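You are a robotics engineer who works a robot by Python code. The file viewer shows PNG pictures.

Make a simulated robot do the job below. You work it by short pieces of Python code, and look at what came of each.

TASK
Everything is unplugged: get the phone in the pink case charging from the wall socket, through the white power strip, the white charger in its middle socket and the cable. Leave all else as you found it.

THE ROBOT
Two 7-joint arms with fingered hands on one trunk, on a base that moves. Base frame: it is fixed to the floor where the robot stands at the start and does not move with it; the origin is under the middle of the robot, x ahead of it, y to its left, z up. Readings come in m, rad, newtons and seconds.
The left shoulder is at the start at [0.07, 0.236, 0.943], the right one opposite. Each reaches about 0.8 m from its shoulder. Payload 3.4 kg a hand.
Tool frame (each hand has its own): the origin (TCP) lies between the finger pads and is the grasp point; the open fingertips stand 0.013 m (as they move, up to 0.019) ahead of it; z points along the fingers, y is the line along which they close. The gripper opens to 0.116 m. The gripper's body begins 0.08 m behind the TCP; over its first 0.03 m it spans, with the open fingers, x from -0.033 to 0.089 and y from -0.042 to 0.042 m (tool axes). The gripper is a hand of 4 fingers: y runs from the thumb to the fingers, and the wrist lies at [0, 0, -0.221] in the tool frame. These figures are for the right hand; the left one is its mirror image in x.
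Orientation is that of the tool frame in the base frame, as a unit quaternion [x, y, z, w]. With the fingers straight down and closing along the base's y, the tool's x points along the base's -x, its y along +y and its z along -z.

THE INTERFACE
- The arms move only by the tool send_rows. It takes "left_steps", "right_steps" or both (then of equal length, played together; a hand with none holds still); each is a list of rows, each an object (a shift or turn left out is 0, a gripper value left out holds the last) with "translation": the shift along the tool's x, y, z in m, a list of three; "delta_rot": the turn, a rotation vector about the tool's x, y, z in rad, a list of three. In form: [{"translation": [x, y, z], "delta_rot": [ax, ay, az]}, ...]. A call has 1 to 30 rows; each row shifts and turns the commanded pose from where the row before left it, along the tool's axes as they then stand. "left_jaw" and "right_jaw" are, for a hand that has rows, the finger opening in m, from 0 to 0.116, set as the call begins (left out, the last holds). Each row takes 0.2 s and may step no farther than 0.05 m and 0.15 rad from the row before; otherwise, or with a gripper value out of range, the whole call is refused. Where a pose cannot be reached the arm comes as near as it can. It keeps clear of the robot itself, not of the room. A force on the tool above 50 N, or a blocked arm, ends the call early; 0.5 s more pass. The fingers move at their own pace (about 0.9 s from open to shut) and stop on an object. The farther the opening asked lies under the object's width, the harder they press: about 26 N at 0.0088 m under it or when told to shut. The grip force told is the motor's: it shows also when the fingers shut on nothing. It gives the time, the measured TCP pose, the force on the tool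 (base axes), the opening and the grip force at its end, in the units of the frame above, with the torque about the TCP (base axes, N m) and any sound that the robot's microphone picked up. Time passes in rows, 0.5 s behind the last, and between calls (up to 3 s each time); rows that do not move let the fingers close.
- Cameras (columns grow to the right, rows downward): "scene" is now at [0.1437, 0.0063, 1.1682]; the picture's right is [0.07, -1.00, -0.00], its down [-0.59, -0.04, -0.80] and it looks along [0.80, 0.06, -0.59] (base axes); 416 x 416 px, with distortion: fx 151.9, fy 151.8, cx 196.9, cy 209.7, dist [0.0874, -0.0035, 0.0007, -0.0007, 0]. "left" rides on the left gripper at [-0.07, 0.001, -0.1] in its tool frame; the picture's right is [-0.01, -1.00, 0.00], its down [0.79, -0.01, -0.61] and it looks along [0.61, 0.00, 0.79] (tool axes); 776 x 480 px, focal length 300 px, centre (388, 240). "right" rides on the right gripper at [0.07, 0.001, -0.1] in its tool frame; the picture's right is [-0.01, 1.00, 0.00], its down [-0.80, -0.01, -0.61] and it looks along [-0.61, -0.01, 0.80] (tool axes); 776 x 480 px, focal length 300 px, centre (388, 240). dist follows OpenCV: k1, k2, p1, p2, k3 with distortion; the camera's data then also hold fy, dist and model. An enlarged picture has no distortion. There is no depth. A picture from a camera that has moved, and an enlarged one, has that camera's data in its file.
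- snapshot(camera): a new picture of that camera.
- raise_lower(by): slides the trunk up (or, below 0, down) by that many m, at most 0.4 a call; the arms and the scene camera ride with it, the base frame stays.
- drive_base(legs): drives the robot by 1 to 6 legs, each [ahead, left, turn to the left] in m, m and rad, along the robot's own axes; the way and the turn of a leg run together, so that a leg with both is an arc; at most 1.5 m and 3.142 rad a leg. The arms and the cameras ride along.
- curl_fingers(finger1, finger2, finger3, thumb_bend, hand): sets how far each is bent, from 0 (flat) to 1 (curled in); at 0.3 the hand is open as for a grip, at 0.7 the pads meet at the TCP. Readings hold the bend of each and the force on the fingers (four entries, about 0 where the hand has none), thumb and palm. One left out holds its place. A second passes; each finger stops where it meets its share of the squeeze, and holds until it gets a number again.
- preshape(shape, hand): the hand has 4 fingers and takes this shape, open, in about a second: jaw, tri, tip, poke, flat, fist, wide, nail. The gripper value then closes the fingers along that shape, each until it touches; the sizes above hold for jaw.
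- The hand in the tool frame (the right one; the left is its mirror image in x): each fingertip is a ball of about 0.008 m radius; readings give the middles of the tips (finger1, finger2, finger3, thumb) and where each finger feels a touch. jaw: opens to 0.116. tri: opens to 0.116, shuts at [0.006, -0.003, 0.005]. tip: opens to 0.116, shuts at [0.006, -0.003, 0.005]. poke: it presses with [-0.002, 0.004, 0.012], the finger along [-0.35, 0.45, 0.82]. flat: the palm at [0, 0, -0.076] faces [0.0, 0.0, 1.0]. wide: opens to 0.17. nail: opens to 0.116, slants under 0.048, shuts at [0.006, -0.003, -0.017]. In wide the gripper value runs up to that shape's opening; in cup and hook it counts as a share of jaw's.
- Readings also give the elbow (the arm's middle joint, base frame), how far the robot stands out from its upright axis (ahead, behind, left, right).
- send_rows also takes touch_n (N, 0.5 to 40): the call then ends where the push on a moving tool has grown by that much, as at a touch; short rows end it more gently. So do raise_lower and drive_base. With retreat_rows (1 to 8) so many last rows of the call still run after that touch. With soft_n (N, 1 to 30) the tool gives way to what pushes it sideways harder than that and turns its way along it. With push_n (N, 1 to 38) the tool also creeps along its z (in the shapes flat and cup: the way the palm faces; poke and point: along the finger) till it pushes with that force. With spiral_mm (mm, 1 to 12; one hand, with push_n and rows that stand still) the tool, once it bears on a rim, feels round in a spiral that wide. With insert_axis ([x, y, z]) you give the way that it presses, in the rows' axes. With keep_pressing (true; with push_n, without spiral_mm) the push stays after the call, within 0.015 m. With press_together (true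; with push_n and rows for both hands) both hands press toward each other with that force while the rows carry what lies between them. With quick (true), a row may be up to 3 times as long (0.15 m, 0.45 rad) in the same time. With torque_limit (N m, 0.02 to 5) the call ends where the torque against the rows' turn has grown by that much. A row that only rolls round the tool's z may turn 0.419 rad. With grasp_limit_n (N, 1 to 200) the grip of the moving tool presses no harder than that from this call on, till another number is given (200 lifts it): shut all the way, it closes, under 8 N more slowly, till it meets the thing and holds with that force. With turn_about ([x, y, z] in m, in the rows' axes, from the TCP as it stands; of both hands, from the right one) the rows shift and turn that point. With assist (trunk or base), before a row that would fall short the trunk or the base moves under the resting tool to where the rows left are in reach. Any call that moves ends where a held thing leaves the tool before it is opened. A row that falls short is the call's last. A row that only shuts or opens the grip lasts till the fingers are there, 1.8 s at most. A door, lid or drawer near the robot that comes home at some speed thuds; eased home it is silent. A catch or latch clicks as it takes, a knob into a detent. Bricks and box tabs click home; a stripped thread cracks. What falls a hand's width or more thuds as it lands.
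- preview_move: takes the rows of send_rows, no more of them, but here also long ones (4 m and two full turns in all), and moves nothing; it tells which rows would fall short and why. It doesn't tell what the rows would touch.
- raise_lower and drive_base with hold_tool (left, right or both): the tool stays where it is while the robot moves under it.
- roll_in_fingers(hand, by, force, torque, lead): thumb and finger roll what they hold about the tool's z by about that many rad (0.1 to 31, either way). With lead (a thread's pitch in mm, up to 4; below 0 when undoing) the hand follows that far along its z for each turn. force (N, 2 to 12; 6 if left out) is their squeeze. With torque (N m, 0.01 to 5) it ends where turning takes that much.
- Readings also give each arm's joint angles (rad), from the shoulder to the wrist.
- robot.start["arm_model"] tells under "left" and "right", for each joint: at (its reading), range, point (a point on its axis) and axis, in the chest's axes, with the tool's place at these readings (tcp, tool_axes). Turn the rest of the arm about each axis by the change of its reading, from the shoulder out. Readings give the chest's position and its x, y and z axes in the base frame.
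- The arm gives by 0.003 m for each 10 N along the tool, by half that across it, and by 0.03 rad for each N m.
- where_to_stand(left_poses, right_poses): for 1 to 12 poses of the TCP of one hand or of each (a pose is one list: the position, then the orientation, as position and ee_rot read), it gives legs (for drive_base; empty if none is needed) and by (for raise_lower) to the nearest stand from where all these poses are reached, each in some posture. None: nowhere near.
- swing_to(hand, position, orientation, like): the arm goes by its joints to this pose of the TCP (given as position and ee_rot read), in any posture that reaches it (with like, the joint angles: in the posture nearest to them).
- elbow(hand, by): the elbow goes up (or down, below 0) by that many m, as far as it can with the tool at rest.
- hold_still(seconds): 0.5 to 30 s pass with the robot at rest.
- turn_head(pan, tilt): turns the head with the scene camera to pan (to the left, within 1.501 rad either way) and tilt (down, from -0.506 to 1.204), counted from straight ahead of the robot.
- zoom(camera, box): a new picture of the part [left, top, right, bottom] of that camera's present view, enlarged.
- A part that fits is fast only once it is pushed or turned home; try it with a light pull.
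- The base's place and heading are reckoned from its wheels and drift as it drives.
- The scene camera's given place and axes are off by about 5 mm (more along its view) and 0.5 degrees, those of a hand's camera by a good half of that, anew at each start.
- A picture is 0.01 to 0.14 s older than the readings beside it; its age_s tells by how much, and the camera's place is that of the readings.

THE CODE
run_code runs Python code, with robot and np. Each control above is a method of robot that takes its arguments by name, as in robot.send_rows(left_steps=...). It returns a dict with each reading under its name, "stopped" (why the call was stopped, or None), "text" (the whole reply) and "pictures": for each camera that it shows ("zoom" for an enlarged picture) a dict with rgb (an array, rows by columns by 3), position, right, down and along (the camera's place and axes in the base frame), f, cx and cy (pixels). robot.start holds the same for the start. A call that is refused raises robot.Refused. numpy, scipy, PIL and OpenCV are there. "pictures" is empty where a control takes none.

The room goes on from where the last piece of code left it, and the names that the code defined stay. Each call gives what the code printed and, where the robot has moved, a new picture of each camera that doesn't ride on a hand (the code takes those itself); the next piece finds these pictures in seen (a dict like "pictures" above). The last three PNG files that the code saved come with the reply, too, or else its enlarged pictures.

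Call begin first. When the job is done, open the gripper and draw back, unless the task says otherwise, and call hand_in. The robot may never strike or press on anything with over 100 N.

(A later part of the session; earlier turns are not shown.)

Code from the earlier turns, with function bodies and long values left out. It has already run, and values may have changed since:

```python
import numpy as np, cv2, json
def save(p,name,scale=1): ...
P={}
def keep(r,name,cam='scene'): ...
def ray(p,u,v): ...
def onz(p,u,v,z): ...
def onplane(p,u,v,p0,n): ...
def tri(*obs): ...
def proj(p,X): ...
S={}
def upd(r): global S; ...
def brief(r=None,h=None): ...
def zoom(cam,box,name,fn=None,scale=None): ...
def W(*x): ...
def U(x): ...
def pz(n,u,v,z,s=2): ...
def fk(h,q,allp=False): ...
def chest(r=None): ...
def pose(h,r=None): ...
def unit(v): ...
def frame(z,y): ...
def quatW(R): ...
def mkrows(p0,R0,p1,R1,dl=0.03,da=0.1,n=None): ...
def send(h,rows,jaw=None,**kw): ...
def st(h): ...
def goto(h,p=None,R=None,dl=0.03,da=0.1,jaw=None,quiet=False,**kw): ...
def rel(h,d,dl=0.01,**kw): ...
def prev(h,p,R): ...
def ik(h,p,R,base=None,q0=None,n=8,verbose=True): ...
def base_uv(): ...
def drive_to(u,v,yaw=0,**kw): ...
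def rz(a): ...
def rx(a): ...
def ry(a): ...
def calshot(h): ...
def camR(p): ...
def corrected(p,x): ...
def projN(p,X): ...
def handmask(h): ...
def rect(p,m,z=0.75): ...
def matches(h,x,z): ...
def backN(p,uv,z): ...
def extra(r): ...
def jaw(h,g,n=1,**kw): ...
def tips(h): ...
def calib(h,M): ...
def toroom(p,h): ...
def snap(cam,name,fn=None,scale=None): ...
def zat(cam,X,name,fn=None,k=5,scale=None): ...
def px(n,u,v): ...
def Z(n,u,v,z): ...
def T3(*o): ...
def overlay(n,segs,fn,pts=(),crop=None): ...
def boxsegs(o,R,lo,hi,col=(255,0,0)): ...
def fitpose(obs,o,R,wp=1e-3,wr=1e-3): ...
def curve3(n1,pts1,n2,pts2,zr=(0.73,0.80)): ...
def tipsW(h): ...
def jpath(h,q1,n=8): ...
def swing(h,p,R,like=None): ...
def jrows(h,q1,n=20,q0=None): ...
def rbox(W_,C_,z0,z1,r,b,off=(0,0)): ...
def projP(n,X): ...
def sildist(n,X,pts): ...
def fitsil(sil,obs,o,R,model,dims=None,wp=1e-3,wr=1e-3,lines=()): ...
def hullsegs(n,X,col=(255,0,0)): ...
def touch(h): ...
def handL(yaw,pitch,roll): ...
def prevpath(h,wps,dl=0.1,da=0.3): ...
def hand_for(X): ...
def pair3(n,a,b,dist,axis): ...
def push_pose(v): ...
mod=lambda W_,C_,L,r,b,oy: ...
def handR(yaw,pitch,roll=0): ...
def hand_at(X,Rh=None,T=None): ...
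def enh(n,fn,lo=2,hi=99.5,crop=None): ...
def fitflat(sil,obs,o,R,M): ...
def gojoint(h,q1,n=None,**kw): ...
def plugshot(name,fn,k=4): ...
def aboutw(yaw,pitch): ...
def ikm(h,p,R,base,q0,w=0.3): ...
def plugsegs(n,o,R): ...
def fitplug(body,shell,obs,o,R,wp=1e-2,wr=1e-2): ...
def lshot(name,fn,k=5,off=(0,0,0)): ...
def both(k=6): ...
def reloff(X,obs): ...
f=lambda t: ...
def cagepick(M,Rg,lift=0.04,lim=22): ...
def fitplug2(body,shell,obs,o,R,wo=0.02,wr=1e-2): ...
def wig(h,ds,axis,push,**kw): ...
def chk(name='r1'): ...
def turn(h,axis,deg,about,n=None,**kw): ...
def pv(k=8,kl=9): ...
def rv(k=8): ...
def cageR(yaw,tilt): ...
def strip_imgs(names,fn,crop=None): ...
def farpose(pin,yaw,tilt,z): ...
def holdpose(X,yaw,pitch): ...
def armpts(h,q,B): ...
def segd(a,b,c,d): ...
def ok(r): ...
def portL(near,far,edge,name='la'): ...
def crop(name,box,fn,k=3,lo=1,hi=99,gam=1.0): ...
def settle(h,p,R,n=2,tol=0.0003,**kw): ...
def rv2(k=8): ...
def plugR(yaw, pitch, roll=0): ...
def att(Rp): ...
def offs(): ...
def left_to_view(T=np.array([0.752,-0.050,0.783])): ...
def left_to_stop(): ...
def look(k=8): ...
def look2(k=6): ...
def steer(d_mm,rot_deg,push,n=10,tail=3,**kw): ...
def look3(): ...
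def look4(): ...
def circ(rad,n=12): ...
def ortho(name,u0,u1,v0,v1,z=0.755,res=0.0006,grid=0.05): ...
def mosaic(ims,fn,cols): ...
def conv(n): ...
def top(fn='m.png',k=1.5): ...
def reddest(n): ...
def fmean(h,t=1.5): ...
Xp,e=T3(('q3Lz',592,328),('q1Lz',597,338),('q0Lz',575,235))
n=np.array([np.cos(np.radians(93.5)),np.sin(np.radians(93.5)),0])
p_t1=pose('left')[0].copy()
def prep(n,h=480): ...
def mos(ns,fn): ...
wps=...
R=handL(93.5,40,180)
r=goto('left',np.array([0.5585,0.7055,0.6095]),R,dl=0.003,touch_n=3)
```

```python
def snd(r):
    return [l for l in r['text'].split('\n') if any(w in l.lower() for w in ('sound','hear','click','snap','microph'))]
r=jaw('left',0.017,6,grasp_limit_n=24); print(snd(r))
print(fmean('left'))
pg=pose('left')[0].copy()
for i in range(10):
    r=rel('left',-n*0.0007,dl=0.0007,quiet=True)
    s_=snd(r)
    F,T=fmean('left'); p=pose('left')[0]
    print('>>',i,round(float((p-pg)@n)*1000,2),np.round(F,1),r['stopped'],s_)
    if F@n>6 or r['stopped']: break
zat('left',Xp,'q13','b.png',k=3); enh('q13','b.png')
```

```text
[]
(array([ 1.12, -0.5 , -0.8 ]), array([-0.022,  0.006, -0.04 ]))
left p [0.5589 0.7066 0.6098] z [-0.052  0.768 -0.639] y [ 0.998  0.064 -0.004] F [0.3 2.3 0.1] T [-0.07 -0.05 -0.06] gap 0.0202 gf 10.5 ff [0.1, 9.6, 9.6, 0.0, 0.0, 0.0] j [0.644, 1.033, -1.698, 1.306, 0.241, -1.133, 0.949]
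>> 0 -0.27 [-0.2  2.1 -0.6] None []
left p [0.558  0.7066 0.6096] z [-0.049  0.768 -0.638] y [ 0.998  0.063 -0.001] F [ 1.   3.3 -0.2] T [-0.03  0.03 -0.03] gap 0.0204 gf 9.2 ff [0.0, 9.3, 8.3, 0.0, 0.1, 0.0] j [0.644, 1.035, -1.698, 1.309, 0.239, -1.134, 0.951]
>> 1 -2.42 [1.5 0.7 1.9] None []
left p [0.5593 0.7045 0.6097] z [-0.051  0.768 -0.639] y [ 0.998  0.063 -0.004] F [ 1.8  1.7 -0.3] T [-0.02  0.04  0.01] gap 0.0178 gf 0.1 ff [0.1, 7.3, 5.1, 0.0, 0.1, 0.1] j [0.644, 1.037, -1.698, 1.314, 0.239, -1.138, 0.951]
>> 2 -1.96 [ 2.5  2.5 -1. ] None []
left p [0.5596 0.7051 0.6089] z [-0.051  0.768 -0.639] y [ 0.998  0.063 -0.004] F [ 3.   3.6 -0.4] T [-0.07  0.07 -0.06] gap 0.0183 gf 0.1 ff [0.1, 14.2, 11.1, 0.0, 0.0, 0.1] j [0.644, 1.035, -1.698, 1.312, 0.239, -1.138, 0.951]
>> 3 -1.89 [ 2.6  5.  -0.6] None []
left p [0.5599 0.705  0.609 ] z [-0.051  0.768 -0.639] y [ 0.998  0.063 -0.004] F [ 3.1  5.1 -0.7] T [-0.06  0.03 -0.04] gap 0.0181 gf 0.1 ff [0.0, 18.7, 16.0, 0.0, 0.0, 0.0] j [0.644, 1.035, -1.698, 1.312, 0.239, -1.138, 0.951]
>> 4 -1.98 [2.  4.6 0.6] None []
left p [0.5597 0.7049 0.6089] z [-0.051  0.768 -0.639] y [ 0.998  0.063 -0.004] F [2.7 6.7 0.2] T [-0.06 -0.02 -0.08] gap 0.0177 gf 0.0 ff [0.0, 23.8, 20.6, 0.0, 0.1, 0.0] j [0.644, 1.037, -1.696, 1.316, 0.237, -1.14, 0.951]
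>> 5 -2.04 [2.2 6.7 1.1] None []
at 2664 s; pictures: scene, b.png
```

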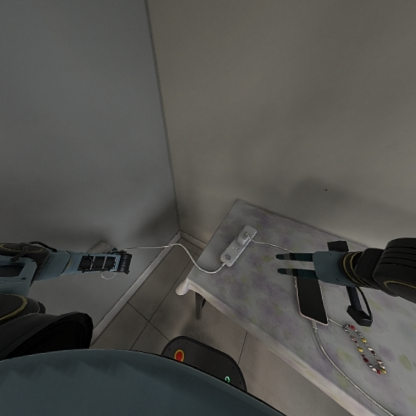

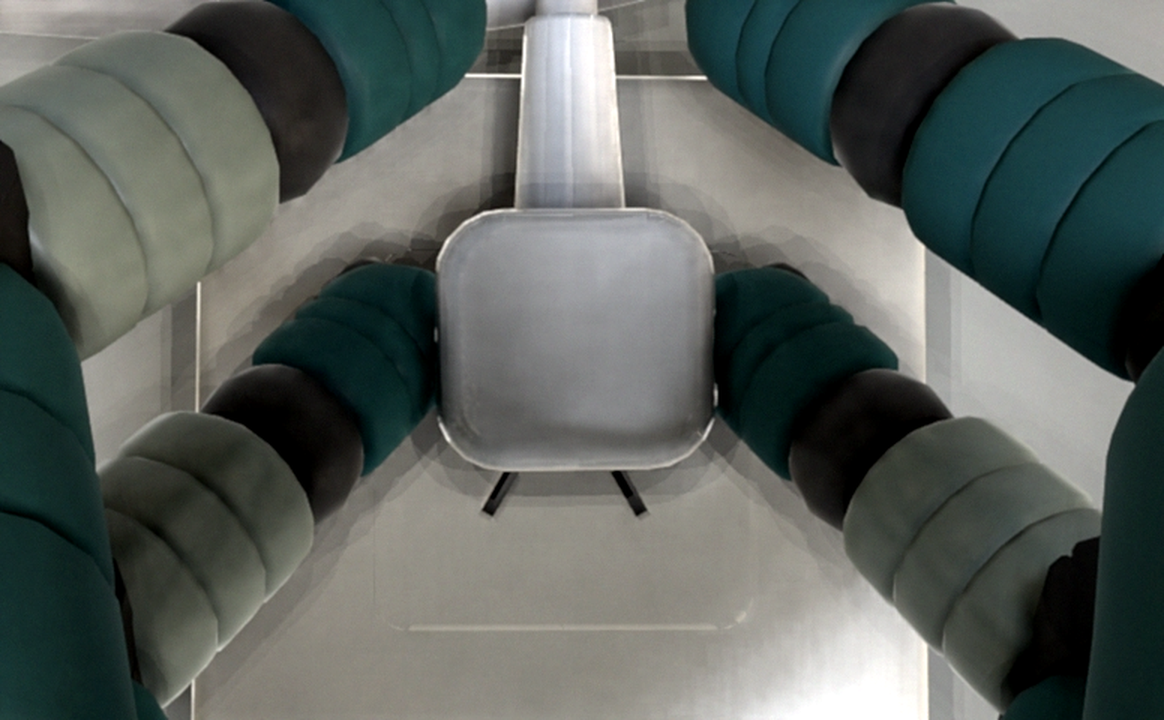

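```python
pg2=pose('left')[0].copy()
for i in range(10):
    r=rel('left',-n*0.0008,dl=0.0008,quiet=True)
    s_=snd(r)
    F,T=fmean('left'); p=pose('left')[0]
    d=float((p-pg2)@n)*1000
    print('>>',i,round(d,2),np.round(F,1),r['stopped'],s_)
    if F@n>20 or r['stopped'] or d<-3.0: break
zat('left',Xp,'q14','b.png',k=3); enh('q14','b.png')
zat('scene',np.array([0.87,0.17,0.78]),'q14s','a.png',k=6)
```

```text
left p [0.5595 0.7048 0.609 ] z [-0.051  0.768 -0.639] y [ 0.998  0.063 -0.004] F [2.8 7.1 0.6] T [-0.06  0.02 -0.08] gap 0.0176 gf 0.1 ff [0.1, 24.8, 22.0, 0.0, 0.0, 0.1] j [0.642, 1.037, -1.696, 1.316, 0.237, -1.14, 0.953]
>> 0 0.0 [ 2.3  6.4 -1.1] None []
left p [0.5595 0.7047 0.609 ] z [-0.051  0.768 -0.639] y [ 0.998  0.063 -0.004] F [1.8 8.  1.1] T [-0.07  0.01 -0.08] gap 0.0176 gf 0.1 ff [0.0, 24.7, 21.8, 0.0, 0.0, 0.1] j [0.642, 1.037, -1.696, 1.316, 0.237, -1.14, 0.953]
>> 1 -0.11 [2.5 8.2 0.9] None []
left p [0.5594 0.7046 0.609 ] z [-0.051  0.768 -0.639] y [ 0.998  0.063 -0.004] F [1.2 9.9 0.1] T [-0.11  0.04 -0.09] gap 0.0176 gf 0.1 ff [0.1, 24.3, 21.8, 0.1, 0.0, 0.0] j [0.642, 1.037, -1.696, 1.318, 0.237, -1.141, 0.953]
>> 2 -0.2 [1.  9.7 0.7] None []
left p [0.5585 0.7043 0.609 ] z [-0.049  0.768 -0.638] y [ 0.998  0.063 -0.001] F [ 2.8 10.8  0.9] T [-0.08 -0.01 -0.09] gap 0.0176 gf 0.0 ff [0.0, 24.7, 21.5, 0.0, 0.0, 0.1] j [0.642, 1.037, -1.696, 1.319, 0.237, -1.143, 0.953]
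>> 3 -0.45 [ 2.3 10.6  1. ] None []
left p [0.5583 0.7042 0.609 ] z [-0.051  0.768 -0.639] y [ 0.998  0.063 -0.004] F [ 2.6 12.3  0.9] T [-0.12 -0.01 -0.08] gap 0.0179 gf 0.0 ff [0.1, 24.6, 21.3, 0.0, 0.0, 0.0] j [0.642, 1.038, -1.696, 1.321, 0.236, -1.143, 0.955]
>> 4 -0.67 [ 3.  13.1  0.8] None []
left p [0.5583 0.7041 0.609 ] z [-0.052  0.768 -0.639] y [ 0.998  0.064 -0.004] F [ 1.6 14.1 -0.5] T [-0.19  0.02 -0.1 ] gap 0.0179 gf 0.0 ff [0.0, 24.0, 21.4, 0.0, 0.1, 0.0] j [0.642, 1.038, -1.696, 1.321, 0.236, -1.145, 0.955]
>> 5 -0.75 [ 1.8 15.1  0.6] None []
left p [0.5584 0.7038 0.609 ] z [-0.053  0.769 -0.636] y [ 0.998  0.067 -0.003] F [ 1.2 16.7  1.3] T [-0.16 -0.   -0.09] gap 0.0178 gf 0.0 ff [0.1, 23.4, 20.9, 0.0, 0.0, 0.0] j [0.642, 1.037, -1.695, 1.323, 0.236, -1.148, 0.955]
>> 6 -1.58 [ 1.8 17.5  0.3] None []
left p [0.5591 0.7032 0.6094] z [-0.053  0.769 -0.636] y [ 0.998  0.067 -0.003] F [ 1.1 17.2  0.4] T [-0.19  0.01 -0.09] gap 0.0174 gf 0.1 ff [0.0, 23.6, 20.9, 0.1, 0.0, 0.0] j [0.641, 1.038, -1.695, 1.325, 0.236, -1.15, 0.955]
>> 7 -1.59 [ 2.3 16.4  0.2] None []
left p [0.559  0.7029 0.6094] z [-0.053  0.766 -0.641] y [ 0.998  0.068 -0.002] F [ 2.2 19.8  0.6] T [-0.17 -0.01 -0.06] gap 0.0174 gf 0.1 ff [0.1, 23.2, 20.7, 0.1, 0.1, 0.0] j [0.641, 1.042, -1.693, 1.33, 0.237, -1.147, 0.955]
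>> 8 -1.89 [ 1.2 18.7  0.7] None []
left p [0.559  0.7029 0.6094] z [-0.053  0.766 -0.641] y [ 0.998  0.068 -0.002] F [ 1.9 19.2 -0.1] T [-0.18  0.02 -0.09] gap 0.0174 gf 0.1 ff [0.1, 23.0, 20.8, 0.1, 0.0, 0.0] j [0.641, 1.044, -1.693, 1.33, 0.237, -1.145, 0.953]
>> 9 -1.99 [ 2.1 19.5  0.2] None []
at 2683 s; pictures: scene, b.png, a.png
```

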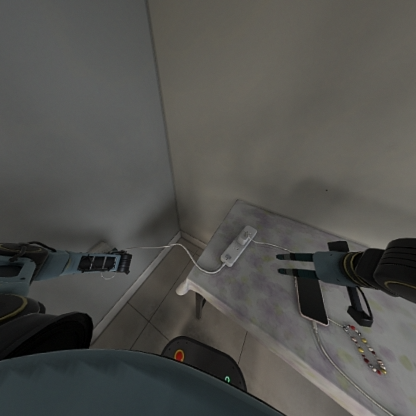

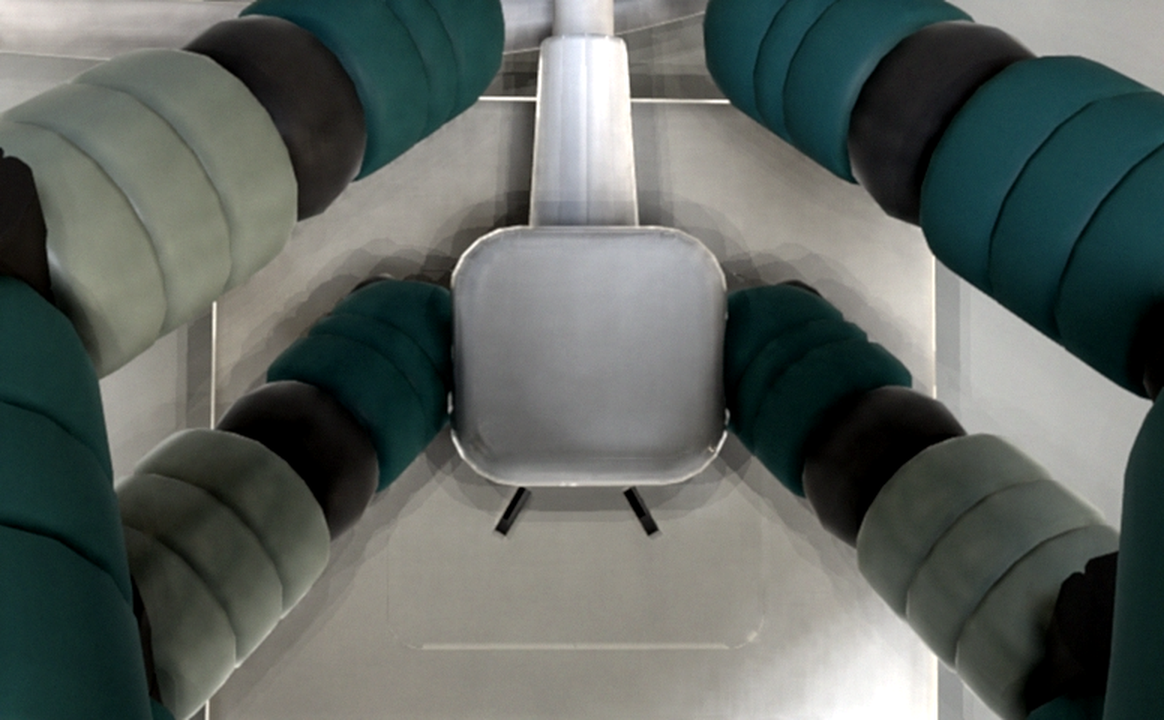

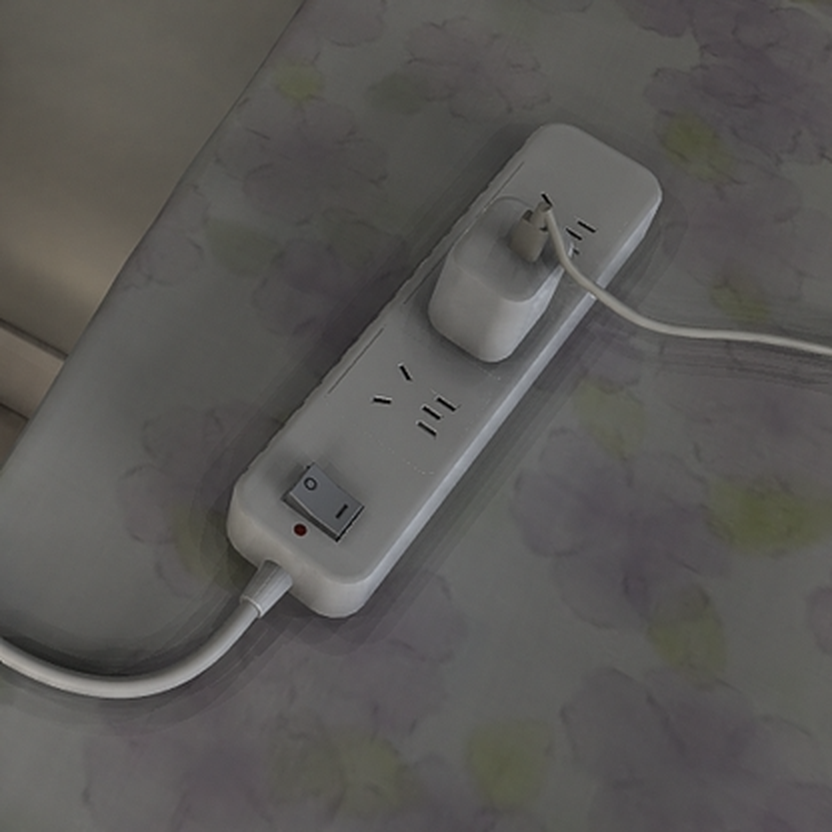

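```python
print(reddest('q14s'),reddest('q5s'))
r=rel('left',n*0.010,dl=0.001,quiet=True); print(fmean('left'),snd(r))
for i in range(8):
    F,T=fmean('left')
    if -F@n>8: break
    r=rel('left',n*0.0012,dl=0.0012,quiet=True); print(snd(r))
print(fmean('left'),pose('left')[0])
for i in range(6):
    F,T=fmean('left')
    if -F@n<1.5: break
    r=rel('left',-n*0.0012,dl=0.0012,quiet=True)
r=jaw('left',0.046,5)
r=goto('left',np.array([0.5600,0.672,0.6095]),handL(93.5,40,180),dl=0.005)
zat('left',Xp,'q15','b.png',k=3); enh('q15','b.png')
```

```text
(array([42., 13., 11.]), array([126., 127., 128.])) (array([43., 12., 10.]), array([112., 112., 111.]))
left p [0.5587 0.7043 0.6093] z [-0.047  0.765 -0.642] y [0.998 0.062 0.   ] F [-0.4  3.3  1.3] T [ 0.01 -0.01 -0.05] gap 0.0174 gf 0.0 ff [0.0, 23.8, 23.1, 0.0, 0.1, 0.0] j [0.639, 1.038, -1.689, 1.316, 0.239, -1.131, 0.949]
(array([0.98, 2.84, 1.5 ]), array([-0.014,  0.018, -0.03 ])) []
left p [0.5587 0.7047 0.6092] z [-0.047  0.765 -0.642] y [0.998 0.062 0.   ] F [ 0.1 -1.7  1.1] T [ 0.05  0.02 -0.07] gap 0.0174 gf 0.1 ff [0.0, 23.9, 23.7, 0.0, 0.0, 0.0] j [0.637, 1.038, -1.689, 1.311, 0.239, -1.127, 0.949]
[]
left p [0.5588 0.7048 0.6094] z [-0.047  0.763 -0.644] y [0.998 0.062 0.   ] F [-0.1 -4.9 -1.9] T [ 0.04 -0.   -0.09] gap 0.0174 gf 0.0 ff [0.0, 24.0, 23.9, 0.0, 0.1, 0.0] j [0.637, 1.04, -1.688, 1.314, 0.239, -1.127, 0.948]
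[]
left p [0.5576 0.7053 0.6096] z [-0.047  0.763 -0.644] y [0.998 0.062 0.   ] F [ 2.2 -5.9 -0.6] T [ 0.04  0.03 -0.07] gap 0.0174 gf 0.0 ff [0.0, 24.9, 23.5, 0.0, 0.0, 0.0] j [0.635, 1.04, -1.688, 1.311, 0.237, -1.124, 0.949]
[]
left p [0.5576 0.7054 0.6096] z [-0.049  0.762 -0.646] y [ 0.998  0.064 -0.   ] F [ 1.  -7.6 -1.3] T [ 0.08 -0.05 -0.06] gap 0.0174 gf 0.1 ff [0.0, 24.6, 24.5, 0.0, 0.1, 0.0] j [0.637, 1.038, -1.688, 1.311, 0.239, -1.124, 0.946]
[]
(array([-0.55, -7.65, -0.8 ]), array([ 0.096, -0.022, -0.03 ])) [0.5576 0.7054 0.6097]
left p [0.5576 0.7053 0.6097] z [-0.051  0.763 -0.644] y [ 0.998  0.066 -0.001] F [ 0.7 -7.1 -0.8] T [ 0.07 -0.01 -0.07] gap 0.0174 gf 0.1 ff [0.0, 24.6, 24.7, 0.0, 0.0, 0.0] j [0.637, 1.04, -1.688, 1.312, 0.237, -1.126, 0.948]
left p [0.5576 0.7052 0.6096] z [-0.049  0.764 -0.644] y [ 0.998  0.064 -0.   ] F [-0.1 -3.8  0.4] T [ 0.04 -0.02 -0.06] gap 0.0174 gf 0.0 ff [0.0, 24.6, 24.4, 0.1, 0.0, 0.0] j [0.635, 1.038, -1.686, 1.311, 0.237, -1.127, 0.948]
left p [0.5575 0.7049 0.6095] z [-0.049  0.764 -0.644] y [ 0.998  0.064 -0.   ] F [ 0.9 -1.7  0.9] T [ 0.05  0.02 -0.09] gap 0.0174 gf 0.0 ff [0.1, 24.7, 23.8, 0.0, 0.0, 0.0] j [0.635, 1.038, -1.686, 1.312, 0.236, -1.129, 0.949]
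left p [0.56   0.673  0.6095] z [-0.049  0.764 -0.644] y [ 0.998  0.064 -0.   ] F [-0.2  0.7 -0.1] T [-0.02 -0.    0.01] gap 0.0456 gf 0.0 ff [0.0, 0.0, 0.0, 0.0, 0.0, 0.1] j [0.648, 1.025, -1.721, 1.398, 0.232, -1.22, 0.998]
   err [-0.     0.001  0.   ] [-0.001  0.     0.003]
at 2710 s; pictures: scene, b.png
```

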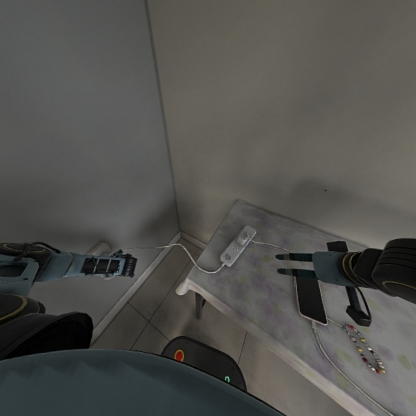

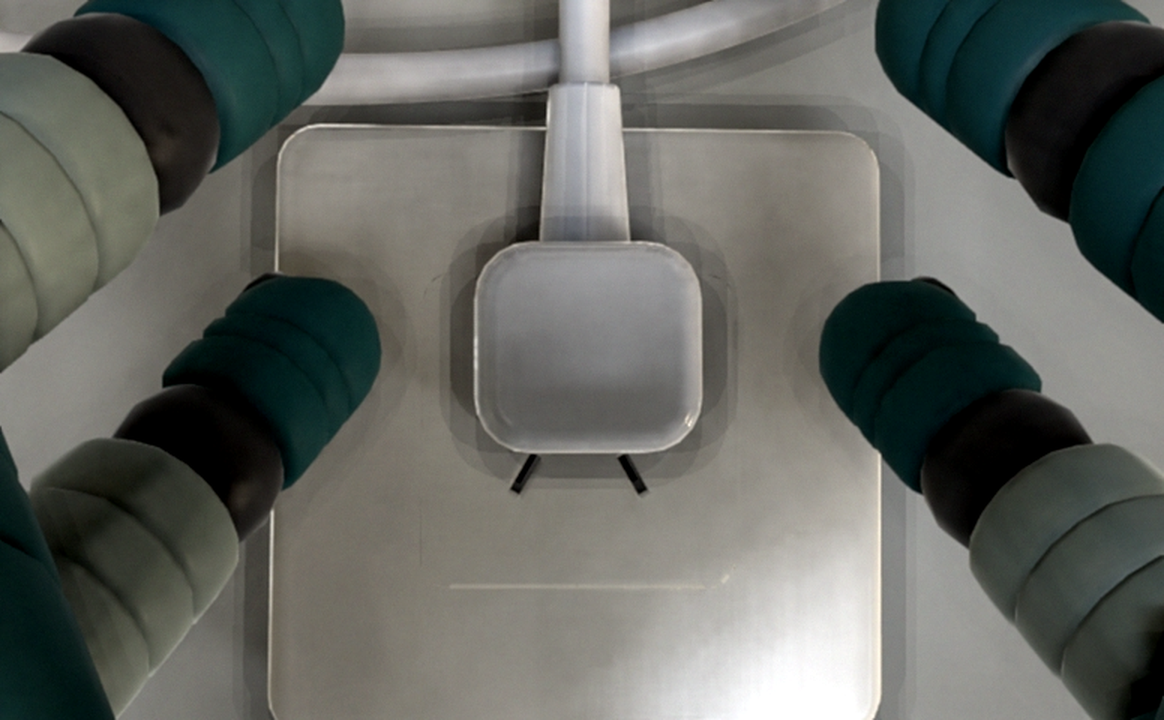

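```python
jaw('left',0.0,4,grasp_limit_n=15)
r=goto('left',np.array([0.5595,0.680,0.6095]),handL(93.5,40,180),dl=0.003,quiet=True)
r=rel('left',n*0.014,dl=0.001,touch_n=3); p_t2=pose('left')[0].copy(); print(fmean('left'))
import io,contextlib
for i in range(14):
    with contextlib.redirect_stdout(io.StringIO()):
        r=rel('left',n*0.0016,dl=0.0008,quiet=True)
    s_=snd(r)
    F,T=fmean('left'); p=pose('left')[0]
    print(i,np.round(p,4),np.round(F,1),r['stopped'],s_)
    if -F@n>39 or r['stopped']: break
zat('scene',np.array([0.87,0.17,0.78]),'q16s','a.png',k=6); print(reddest('q16s'))
r=rel('left',-n*0.024,dl=0.002)
r=rel('left',n*0.014,dl=0.001,touch_n=3); print(p_t1,p_t2,pose('left')[0],fmean('left'))
r=rel('left',-n*0.05,dl=0.01)
```

```text
STOPPED: stopped in row 9 (left hand): the force on the tool changed by as much as was asked; the commanded pose now lies on the row's line, as far along as the tool got
  >> stopped in row 9 (left hand): the force on the tool changed by as much as was asked; the commanded pose now lies on the row's line, as far along as the tool got
left p [0.5603 0.6865 0.6105] z [-0.049  0.764 -0.644] y [ 0.998  0.064 -0.   ] F [-0.5 -1.1 -0.1] T [-0.01 -0.01 -0.03] gap 0.0001 gf 14.9 ff [0.0, 0.1, 0.0, 0.0, 0.0, 0.0] j [0.646, 1.03, -1.714, 1.361, 0.236, -1.182, 0.981]
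(array([-0.04, -0.82,  0.4 ]), array([-0.049, -0.01 , -0.01 ]))
0 [0.5605 0.6867 0.6107] [-0.2 -2.1 -0.6] None []
1 [0.5605 0.6868 0.6109] [-0.6 -7.8 -1. ] None []
2 [0.5605 0.6868 0.6108] [ 0.8 -9.1 -0.4] None []
3 [0.5606 0.6869 0.6108] [ -0.7 -11.6  -0.4] None []
4 [0.5604 0.6868 0.61  ] [ -1.4 -13.8   0.3] None []
5 [0.5603 0.6867 0.61  ] [ -1.1 -18.   -1.2] None []
6 [0.5607 0.6869 0.61  ] [ -0.3 -20.3  -1.1] None []
7 [0.5609 0.6873 0.6098] [ -1.4 -22.6  -1.8] None []
8 [0.5615 0.6869 0.6103] [ -1.3 -29.2  -4. ] None []
9 [0.5615 0.6871 0.6101] [ -1.7 -30.   -1.2] None []
10 [0.5617 0.6871 0.61  ] [ -1.4 -35.   -2.7] None []
11 [0.5616 0.6871 0.6101] [ -0.6 -36.6  -3.7] None []
12 [0.5616 0.6873 0.6099] [ -1.8 -40.9  -2.5] None []
(array([42., 12., 10.]), array([127., 129., 130.]))
left p [0.5608 0.6823 0.6092] z [-0.052  0.767 -0.64 ] y [ 0.998  0.062 -0.006] F [ 0.2 -0.7  0.7] T [-0.04 -0.03 -0.02] gap 0.0001 gf 15.4 ff [0.0, 0.0, 0.1, 0.0, 0.0, 0.0] j [0.634, 1.021, -1.698, 1.363, 0.229, -1.197, 0.976]
STOPPED: stopped in row 8 (left hand): the force on the tool changed by as much as was asked; the commanded pose now lies on the row's line, as far along as the tool got
  >> stopped in row 8 (left hand): the force on the tool changed by as much as was asked; the commanded pose now lies on the row's line, as far along as the tool got
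left p [0.5603 0.6871 0.6081] z [-0.052  0.767 -0.64 ] y [ 0.998  0.062 -0.006] F [ 0.  -0.2  0.1] T [0.04 0.01 0.  ] gap 0.0001 gf 15.0 ff [0.0, 0.0, 0.0, 0.0, 0.0, 0.1] j [0.632, 1.023, -1.695, 1.349, 0.23, -1.185, 0.97]
[0.5598 0.6868 0.6085] [0.5603 0.6865 0.6105] [0.5603 0.6871 0.6081] (array([0.06, 0.22, 0.  ]), array([ 0.012, -0.008,  0.   ]))
left p [0.5636 0.6362 0.6084] z [-0.048  0.767 -0.64 ] y [ 0.998  0.06  -0.004] F [ 0.3 -0.   0.4] T [ 0.02 -0.02  0.  ] gap 0.0001 gf 14.7 ff [0.0, 0.1, 0.0, 0.1, 0.0, 0.0] j [0.606, 0.99, -1.686, 1.466, 0.208, -1.328, 1.018]
at 2754 s; pictures: scene, a.png
```

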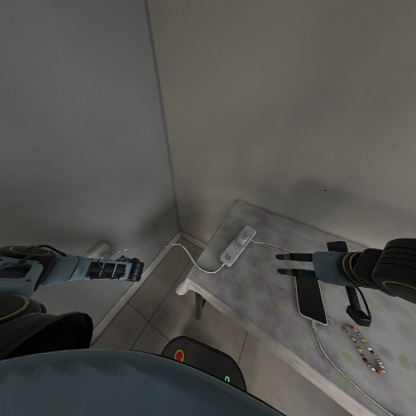

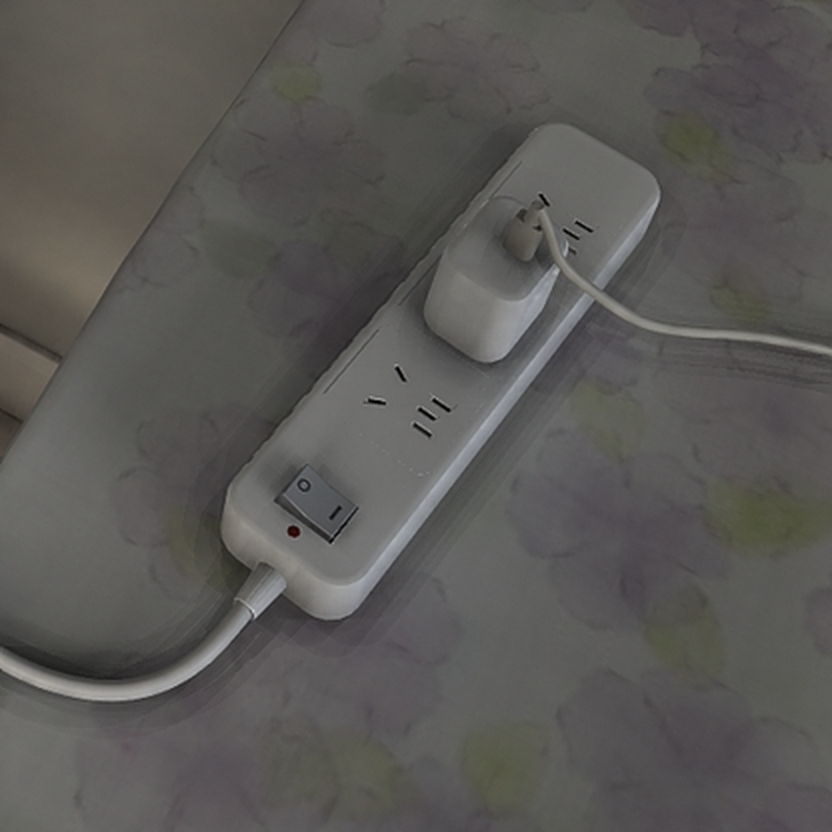

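```python
wps=[(np.array([0.54,0.60,0.68]),handL(60,58,180)),(np.array([0.53,0.57,0.76]),handL(15,78,180)),(np.array([0.62,0.52,0.85]),handL(-25,78,180)),(np.array([0.74,0.42,0.88]),handL(-45,55,180)),(np.array([0.83,0.27,0.845]),handL(-50,40,180))]
prevpath('left',wps)
for i,(p,R) in enumerate(wps):
    r=goto('left',p,R,dl=0.015,da=0.08,jaw=(0.11 if i>=2 else None)); print(U(np.array(S['left_elbow'])))
    if not ok(r): break
snap('left','q17L','a.png')
zat('left',np.array([0.92,0.166,0.82]),'q17','b.png',k=4); enh('q17','b.png')
```

```text
13 every row is in reach
left p [0.5383 0.5991 0.6819] z [ 0.27   0.458 -0.847] y [ 0.867 -0.499  0.007] F [ 0.5 -0.   0.2] T [ 0.02 -0.02  0.02] gap 0.0001 gf 14.7 ff [0.0, 0.1, 0.0, 0.0, 0.0, 0.0] j [0.648, 1.56, -1.73, 2.04, 0.065, -0.845, 0.606]
   err [-0.0017 -0.0009  0.0019] [-0.002 -0.007  0.001]
[0.3196 0.5654 1.1207]
left p [0.5306 0.5707 0.7571] z [ 0.196  0.053 -0.979] y [ 0.258 -0.966 -0.001] F [-0.3  0.6  0.4] T [0.03 0.02 0.  ] gap 0.0001 gf 15.5 ff [0.0, 0.0, 0.1, 0.1, 0.2, 0.0] j [0.586, 1.873, -1.414, 2.145, 1.189, -0.578, -1.108]
   err [ 0.0006  0.0007 -0.0029] [-0.     0.005 -0.001]
[0.2799 0.5508 1.1986]
left p [0.6208 0.5201 0.8521] z [ 0.185 -0.091 -0.979] y [-0.426 -0.905  0.004] F [ 0.4 -0.3 -0.1] T [0.02 0.01 0.03] gap 0.1093 gf 0.1 ff [0.0, 0.0, 0.0, 0.0, 0.0, 0.0] j [0.696, 1.772, -1.059, 2.189, 1.559, -0.997, -1.869]
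   err [0.0008 0.0001 0.0021] [-0.003  0.003 -0.003]
[0.2957 0.5574 1.1831]
left p [0.738  0.4235 0.8803] z [ 0.411 -0.404 -0.817] y [-0.705 -0.709 -0.004] F [ 0.7  0.2 -0.3] T [ 0.01 -0.02 -0.03] gap 0.1093 gf 0.0 ff [0.0, 0.0, 0.0, 0.0, 0.1, 0.0] j [0.738, 1.442, -0.983, 2.061, 1.724, -0.878, -2.211]
   err [-0.002   0.0035  0.0003] [ 0.    -0.005  0.003]
[0.3542 0.5716 1.1177]
left p [0.833  0.2662 0.8461] z [ 0.491 -0.585 -0.645] y [-0.765 -0.643  0.001] F [ 0.6 -0.5 -0.5] T [ 0.   -0.01 -0.05] gap 0.1093 gf 0.1 ff [0.0, 0.1, 0.0, 0.0, 0.0, 0.0] j [0.742, 0.92, -1.103, 1.888, 1.421, -0.689, -2.061]
   err [ 0.003  -0.0038  0.0011] [0.002 0.003 0.001]
[0.4554 0.5372 1.0232]
at 2767 s; pictures: scene, a.png, b.png
```

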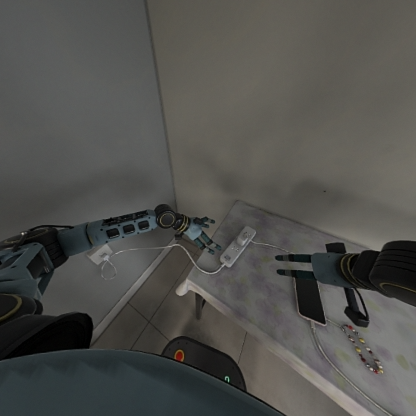

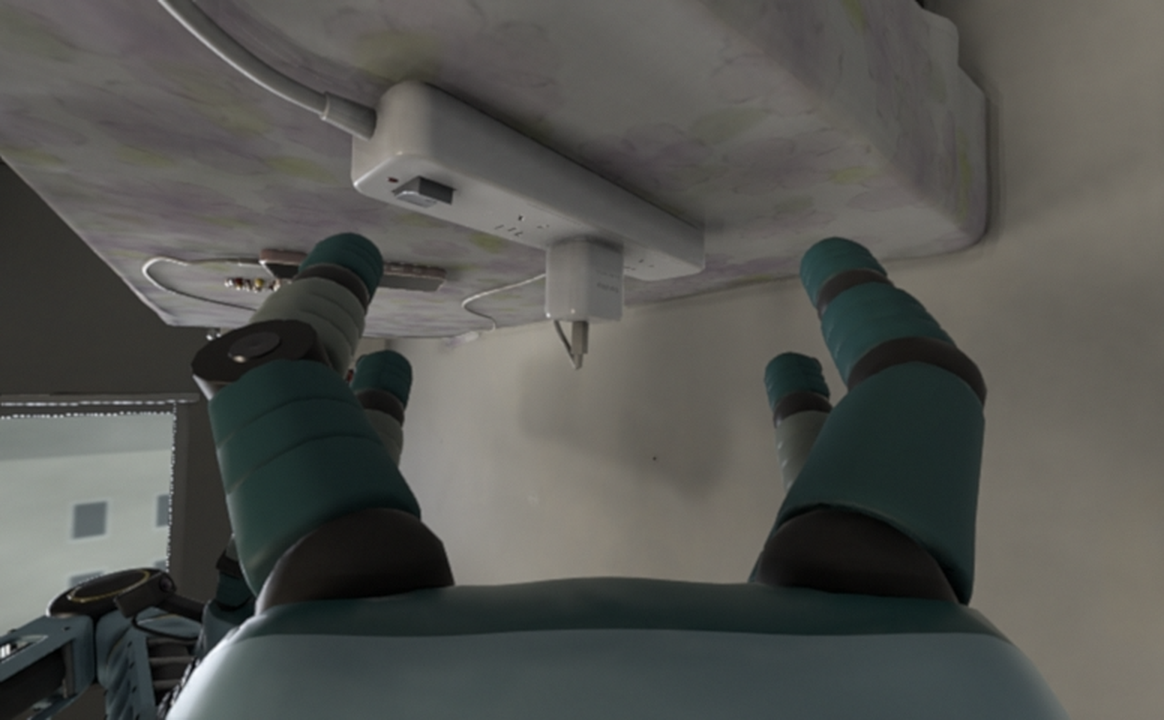

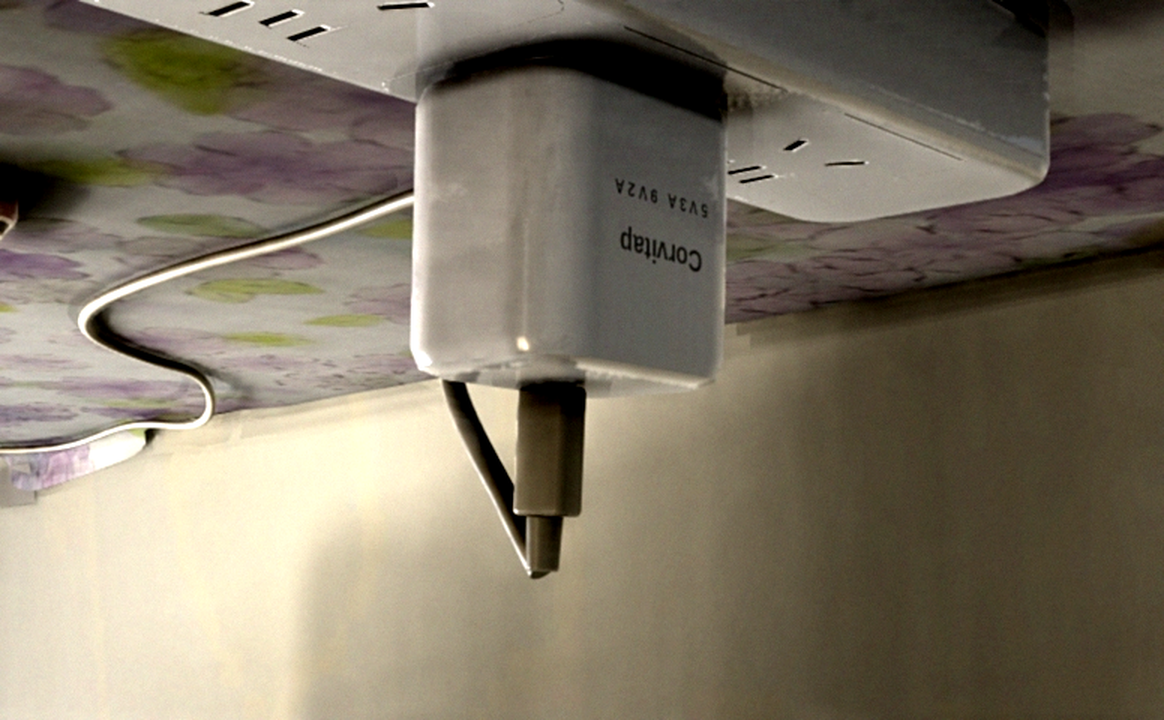

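```python
wps=[(np.array([0.85,0.37,0.845]),handL(-65,38,180)),(np.array([0.85,0.375,0.785]),handL(-70,38,180))]
prevpath('left',wps)
for i,(p,R) in enumerate(wps):
    r=goto('left',p,R,dl=0.01,da=0.06,jaw=0.08,touch_n=4); print(U(np.array(S['left_elbow'])))
    if not ok(r): break
snap('left','q18L','a.png')
zat('left',np.array([0.925,0.166,0.80]),'q18','b.png',k=6); enh('q18','b.png')
zat('left',np.array([0.835,0.175,0.785]),'q18b','c.png',k=6); enh('q18b','c.png')
print(P['q18']['position'])
```

```text
3 left hand would fall short: row 3 (row 3: joint 7 at its end (1 is at the shoulder); short by 0.017 m and 0.035 rad; another posture of the arm reaches the last pose; with assist the robot looks for a place from which the rows are in reach)
left p [0.8486 0.3721 0.8437] z [ 0.334 -0.716 -0.613] y [-0.907 -0.421 -0.003] F [0.1 1.  1. ] T [-0.04  0.03  0.  ] gap 0.0805 gf 0.1 ff [0.0, 0.0, 0.1, 0.0, 0.0, 0.0] j [0.784, 0.857, -0.942, 1.382, 1.977, -1.098, -2.896]
   err [-0.0014  0.0021 -0.0013] [-0.001 -0.004 -0.002]
[0.4736 0.5297 1.0215]
  >> left hand out of reach, approached as far as the arm can: row 5 (row 5: joint 7 at its end (1 is at the shoulder); short by 0.006 m and 0.017 rad)
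left p [0.8492 0.3739 0.8009] z [ 0.286 -0.733 -0.618] y [-0.932 -0.362 -0.001] F [ 0.2 -0.2 -0.1] T [ 0.01  0.02 -0.02] gap 0.0805 gf 0.1 ff [0.0, 0.1, 0.0, 0.0, 0.0, 0.0] j [0.6, 0.62, -0.581, 1.201, 1.686, -1.323, -3.011]
   err [-0.0008 -0.0011  0.0159] [ 0.003 -0.     0.021]
[0.4864 0.4876 0.9738]
[0.8016 0.4855 0.8094]
at 2774 s; pictures: scene, a.png, b.png, c.png
```

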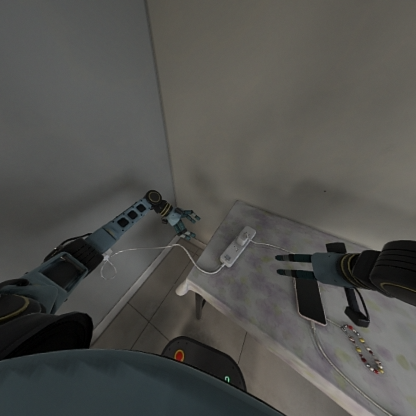

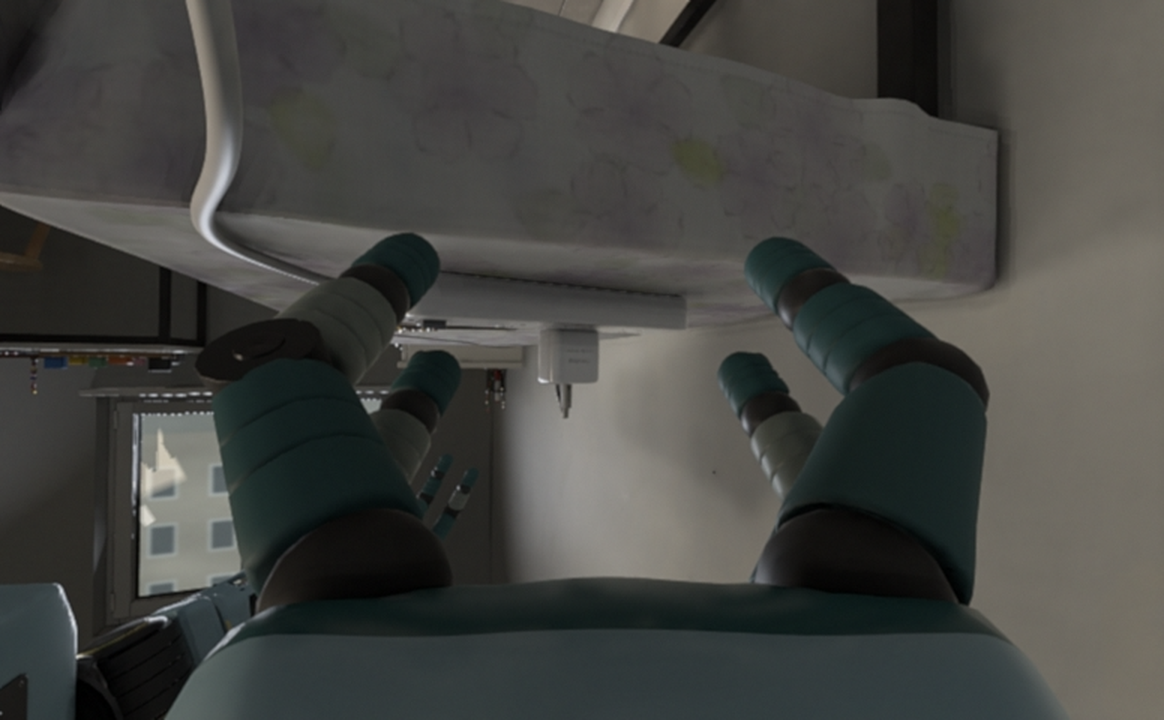

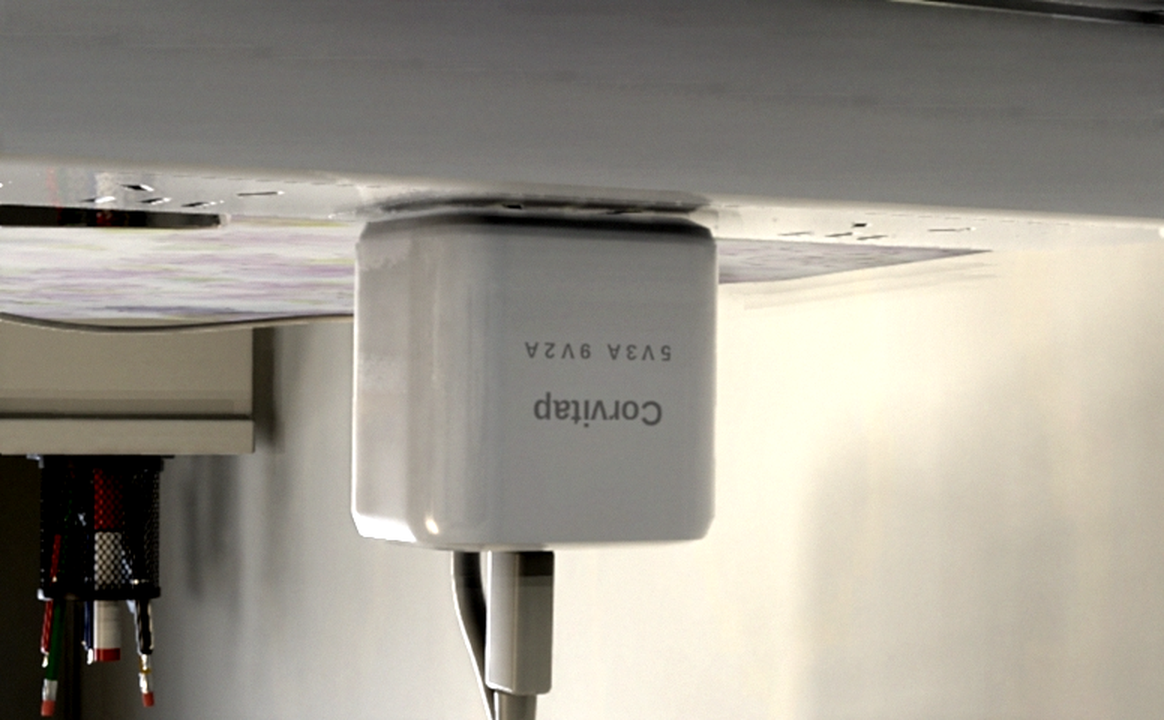

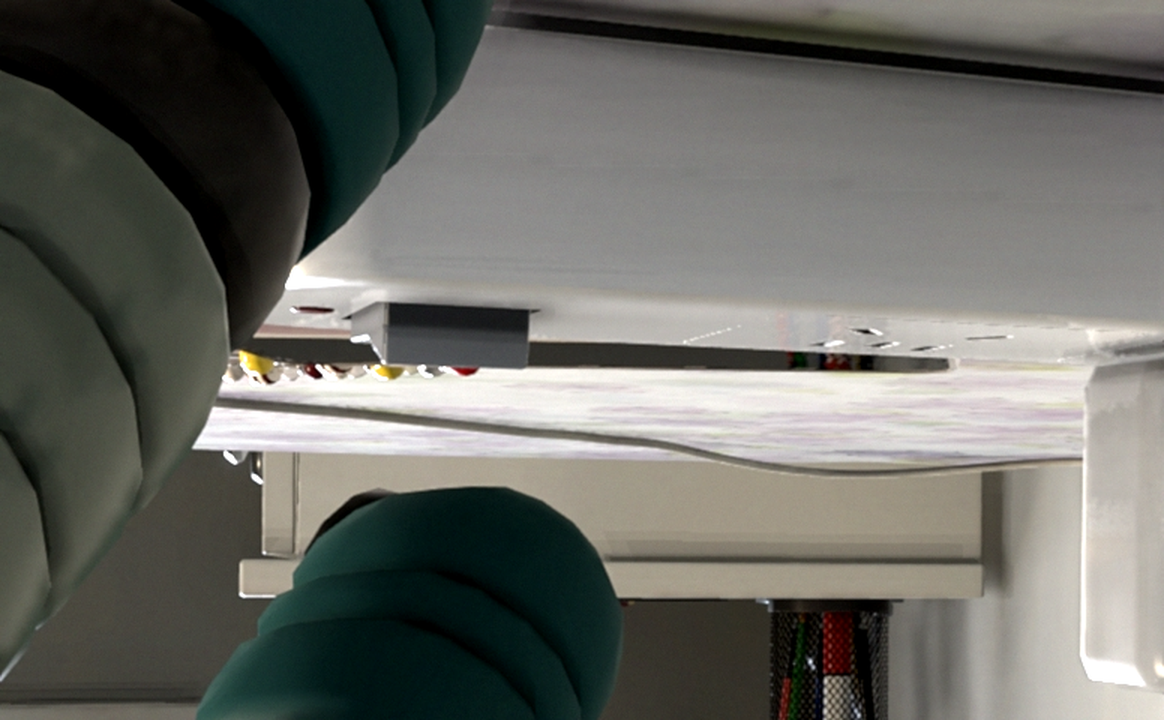

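```python
wps=[(np.array([0.84,0.375,0.86]),handL(-58,42,180)),(np.array([0.76,0.40,0.90]),handL(-30,60,180)),(np.array([0.70,0.40,0.88]),handL(17,70,180))]
prevpath('left',wps)
for i,(p,R) in enumerate(wps):
    r=goto('left',p,R,dl=0.015,da=0.08); print(U(np.array(S['left_elbow'])))
    if not ok(r): break
r=robot.raise_lower(by=0.16); upd(r); print(r['stopped'],base_uv(),S['stands out'])
st('left'); st('right'); print(U(np.array(S['left_elbow'])),U(np.array(S['right_elbow'])))
r=robot.turn_head(pan=0.0,tilt=0.85); upd(r)
snap('scene','q19','a.png',scale=2)
```

```text
6 every row is in reach
left p [0.8397 0.375  0.861 ] z [ 0.398 -0.628 -0.668] y [-0.844 -0.537  0.002] F [ 0.4 -0.2  0.9] T [-0.01 -0.    0.  ] gap 0.0805 gf 0.0 ff [0.0, 0.0, 0.0, 0.1, 0.1, 0.0] j [0.518, 0.792, -0.529, 1.593, 1.6, -1.208, -2.585]
   err [-0.0003  0.      0.001 ] [-0.002  0.001  0.008]
[0.4457 0.5158 0.9885]
left p [0.7606 0.4005 0.8995] z [ 0.431 -0.253 -0.866] y [-0.504 -0.864  0.002] F [-0.8  0.5 -0.2] T [-0.02  0.03  0.  ] gap 0.0805 gf 0.2 ff [0.0, 0.1, 0.0, 0.0, 0.1, 0.0] j [0.393, 1.155, -0.466, 2.161, 1.279, -1.223, -1.672]
   err [ 0.0006  0.0005 -0.0005] [-0.002  0.001 -0.004]
[0.379  0.5546 1.0483]
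left p [0.7024 0.4001 0.8802] z [ 0.328  0.1   -0.939] y [ 0.289 -0.957 -0.   ] F [ 0.4 -0.2  0.4] T [ 0.03  0.01 -0.03] gap 0.0805 gf 0.0 ff [0.1, 0.1, 0.1, 0.0, 0.0, 0.0] j [0.354, 1.101, -0.545, 2.416, 0.867, -1.6, -0.614]
   err [0.0024 0.0001 0.0002] [ 0.001 -0.001 -0.003]
[0.3845 0.5489 1.0308]
None [0.3872 0.0542 0.302  1.309 ] [0.442, 0.263, 0.545, 0.56]
left p [0.701  0.4007 1.0388] z [ 0.328  0.1   -0.939] y [ 0.289 -0.957 -0.   ] F [0.6 0.5 0.6] T [-0.01 -0.    0.  ] gap 0.0805 gf 0.0 ff [0.0, 0.1, 0.0, 0.0, 0.0, 0.0] j [0.333, 1.087, -0.524, 2.416, 0.859, -1.611, -0.623]
right p [ 0.8322 -0.0268  1.0987] z [ 0.362  0.208 -0.908] y [-0.5    0.866 -0.001] F [-0.7 -0.1 -0.1] T [ 0.01 -0.04 -0.01] gap 0.1161 gf 0.1 ff [0.0, 0.0, 0.0, 0.0, 0.0, 0.0] j [1.227, 1.342, -1.265, 2.508, 1.148, -1.36, -0.607]
[0.3817 0.5492 1.1838] [ 0.6866 -0.37    1.2881]
at 2784 s; pictures: scene, a.png
```

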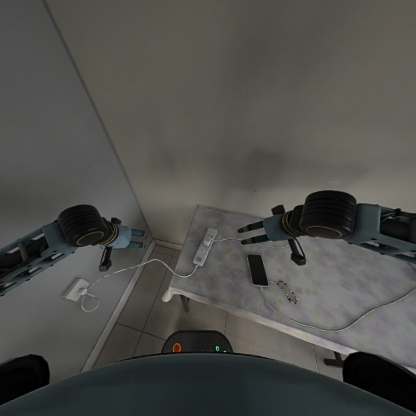

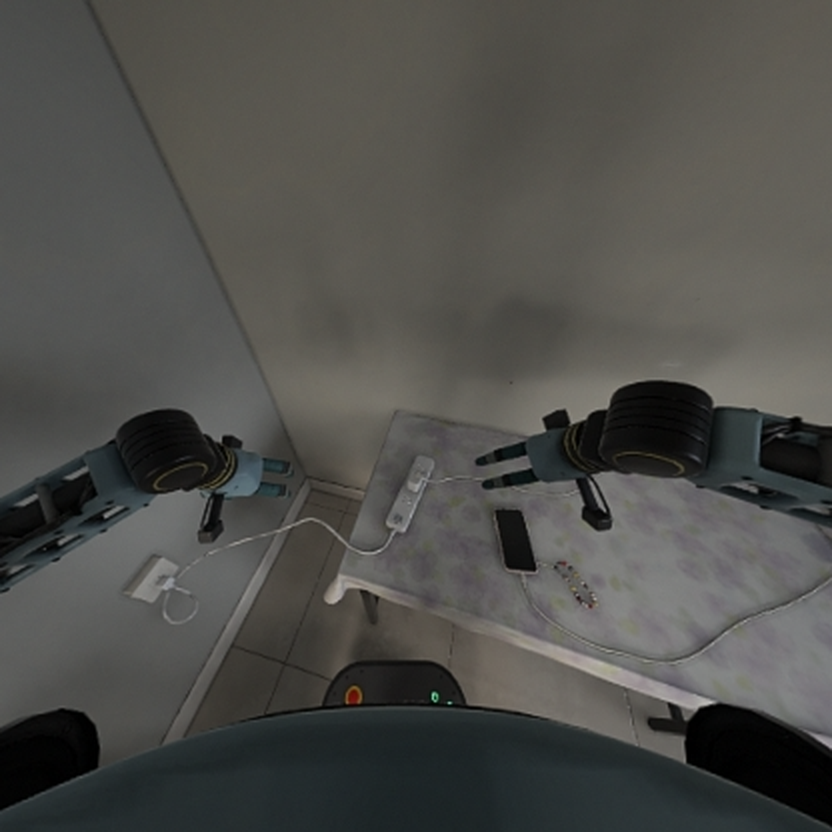

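```python
r=drive_to(0.33,-0.35,0.1); print(r['stopped'] if r else None, base_uv())
r=drive_to(0.15,-0.65,-0.6); print(r['stopped'] if r else None, base_uv())
r=robot.turn_head(pan=-1.5,tilt=0.2); upd(r)
snap('scene','q20',None); enh('q20','a.png')
```

```text
base [ 0.3344 -0.3446  0.104   1.3099]
None [ 0.3344 -0.3446  0.104   1.3099]
base [ 0.1467 -0.6461 -0.591   1.3095]
None [ 0.1467 -0.6461 -0.591   1.3095]
at 2794 s; pictures: scene, a.png
```

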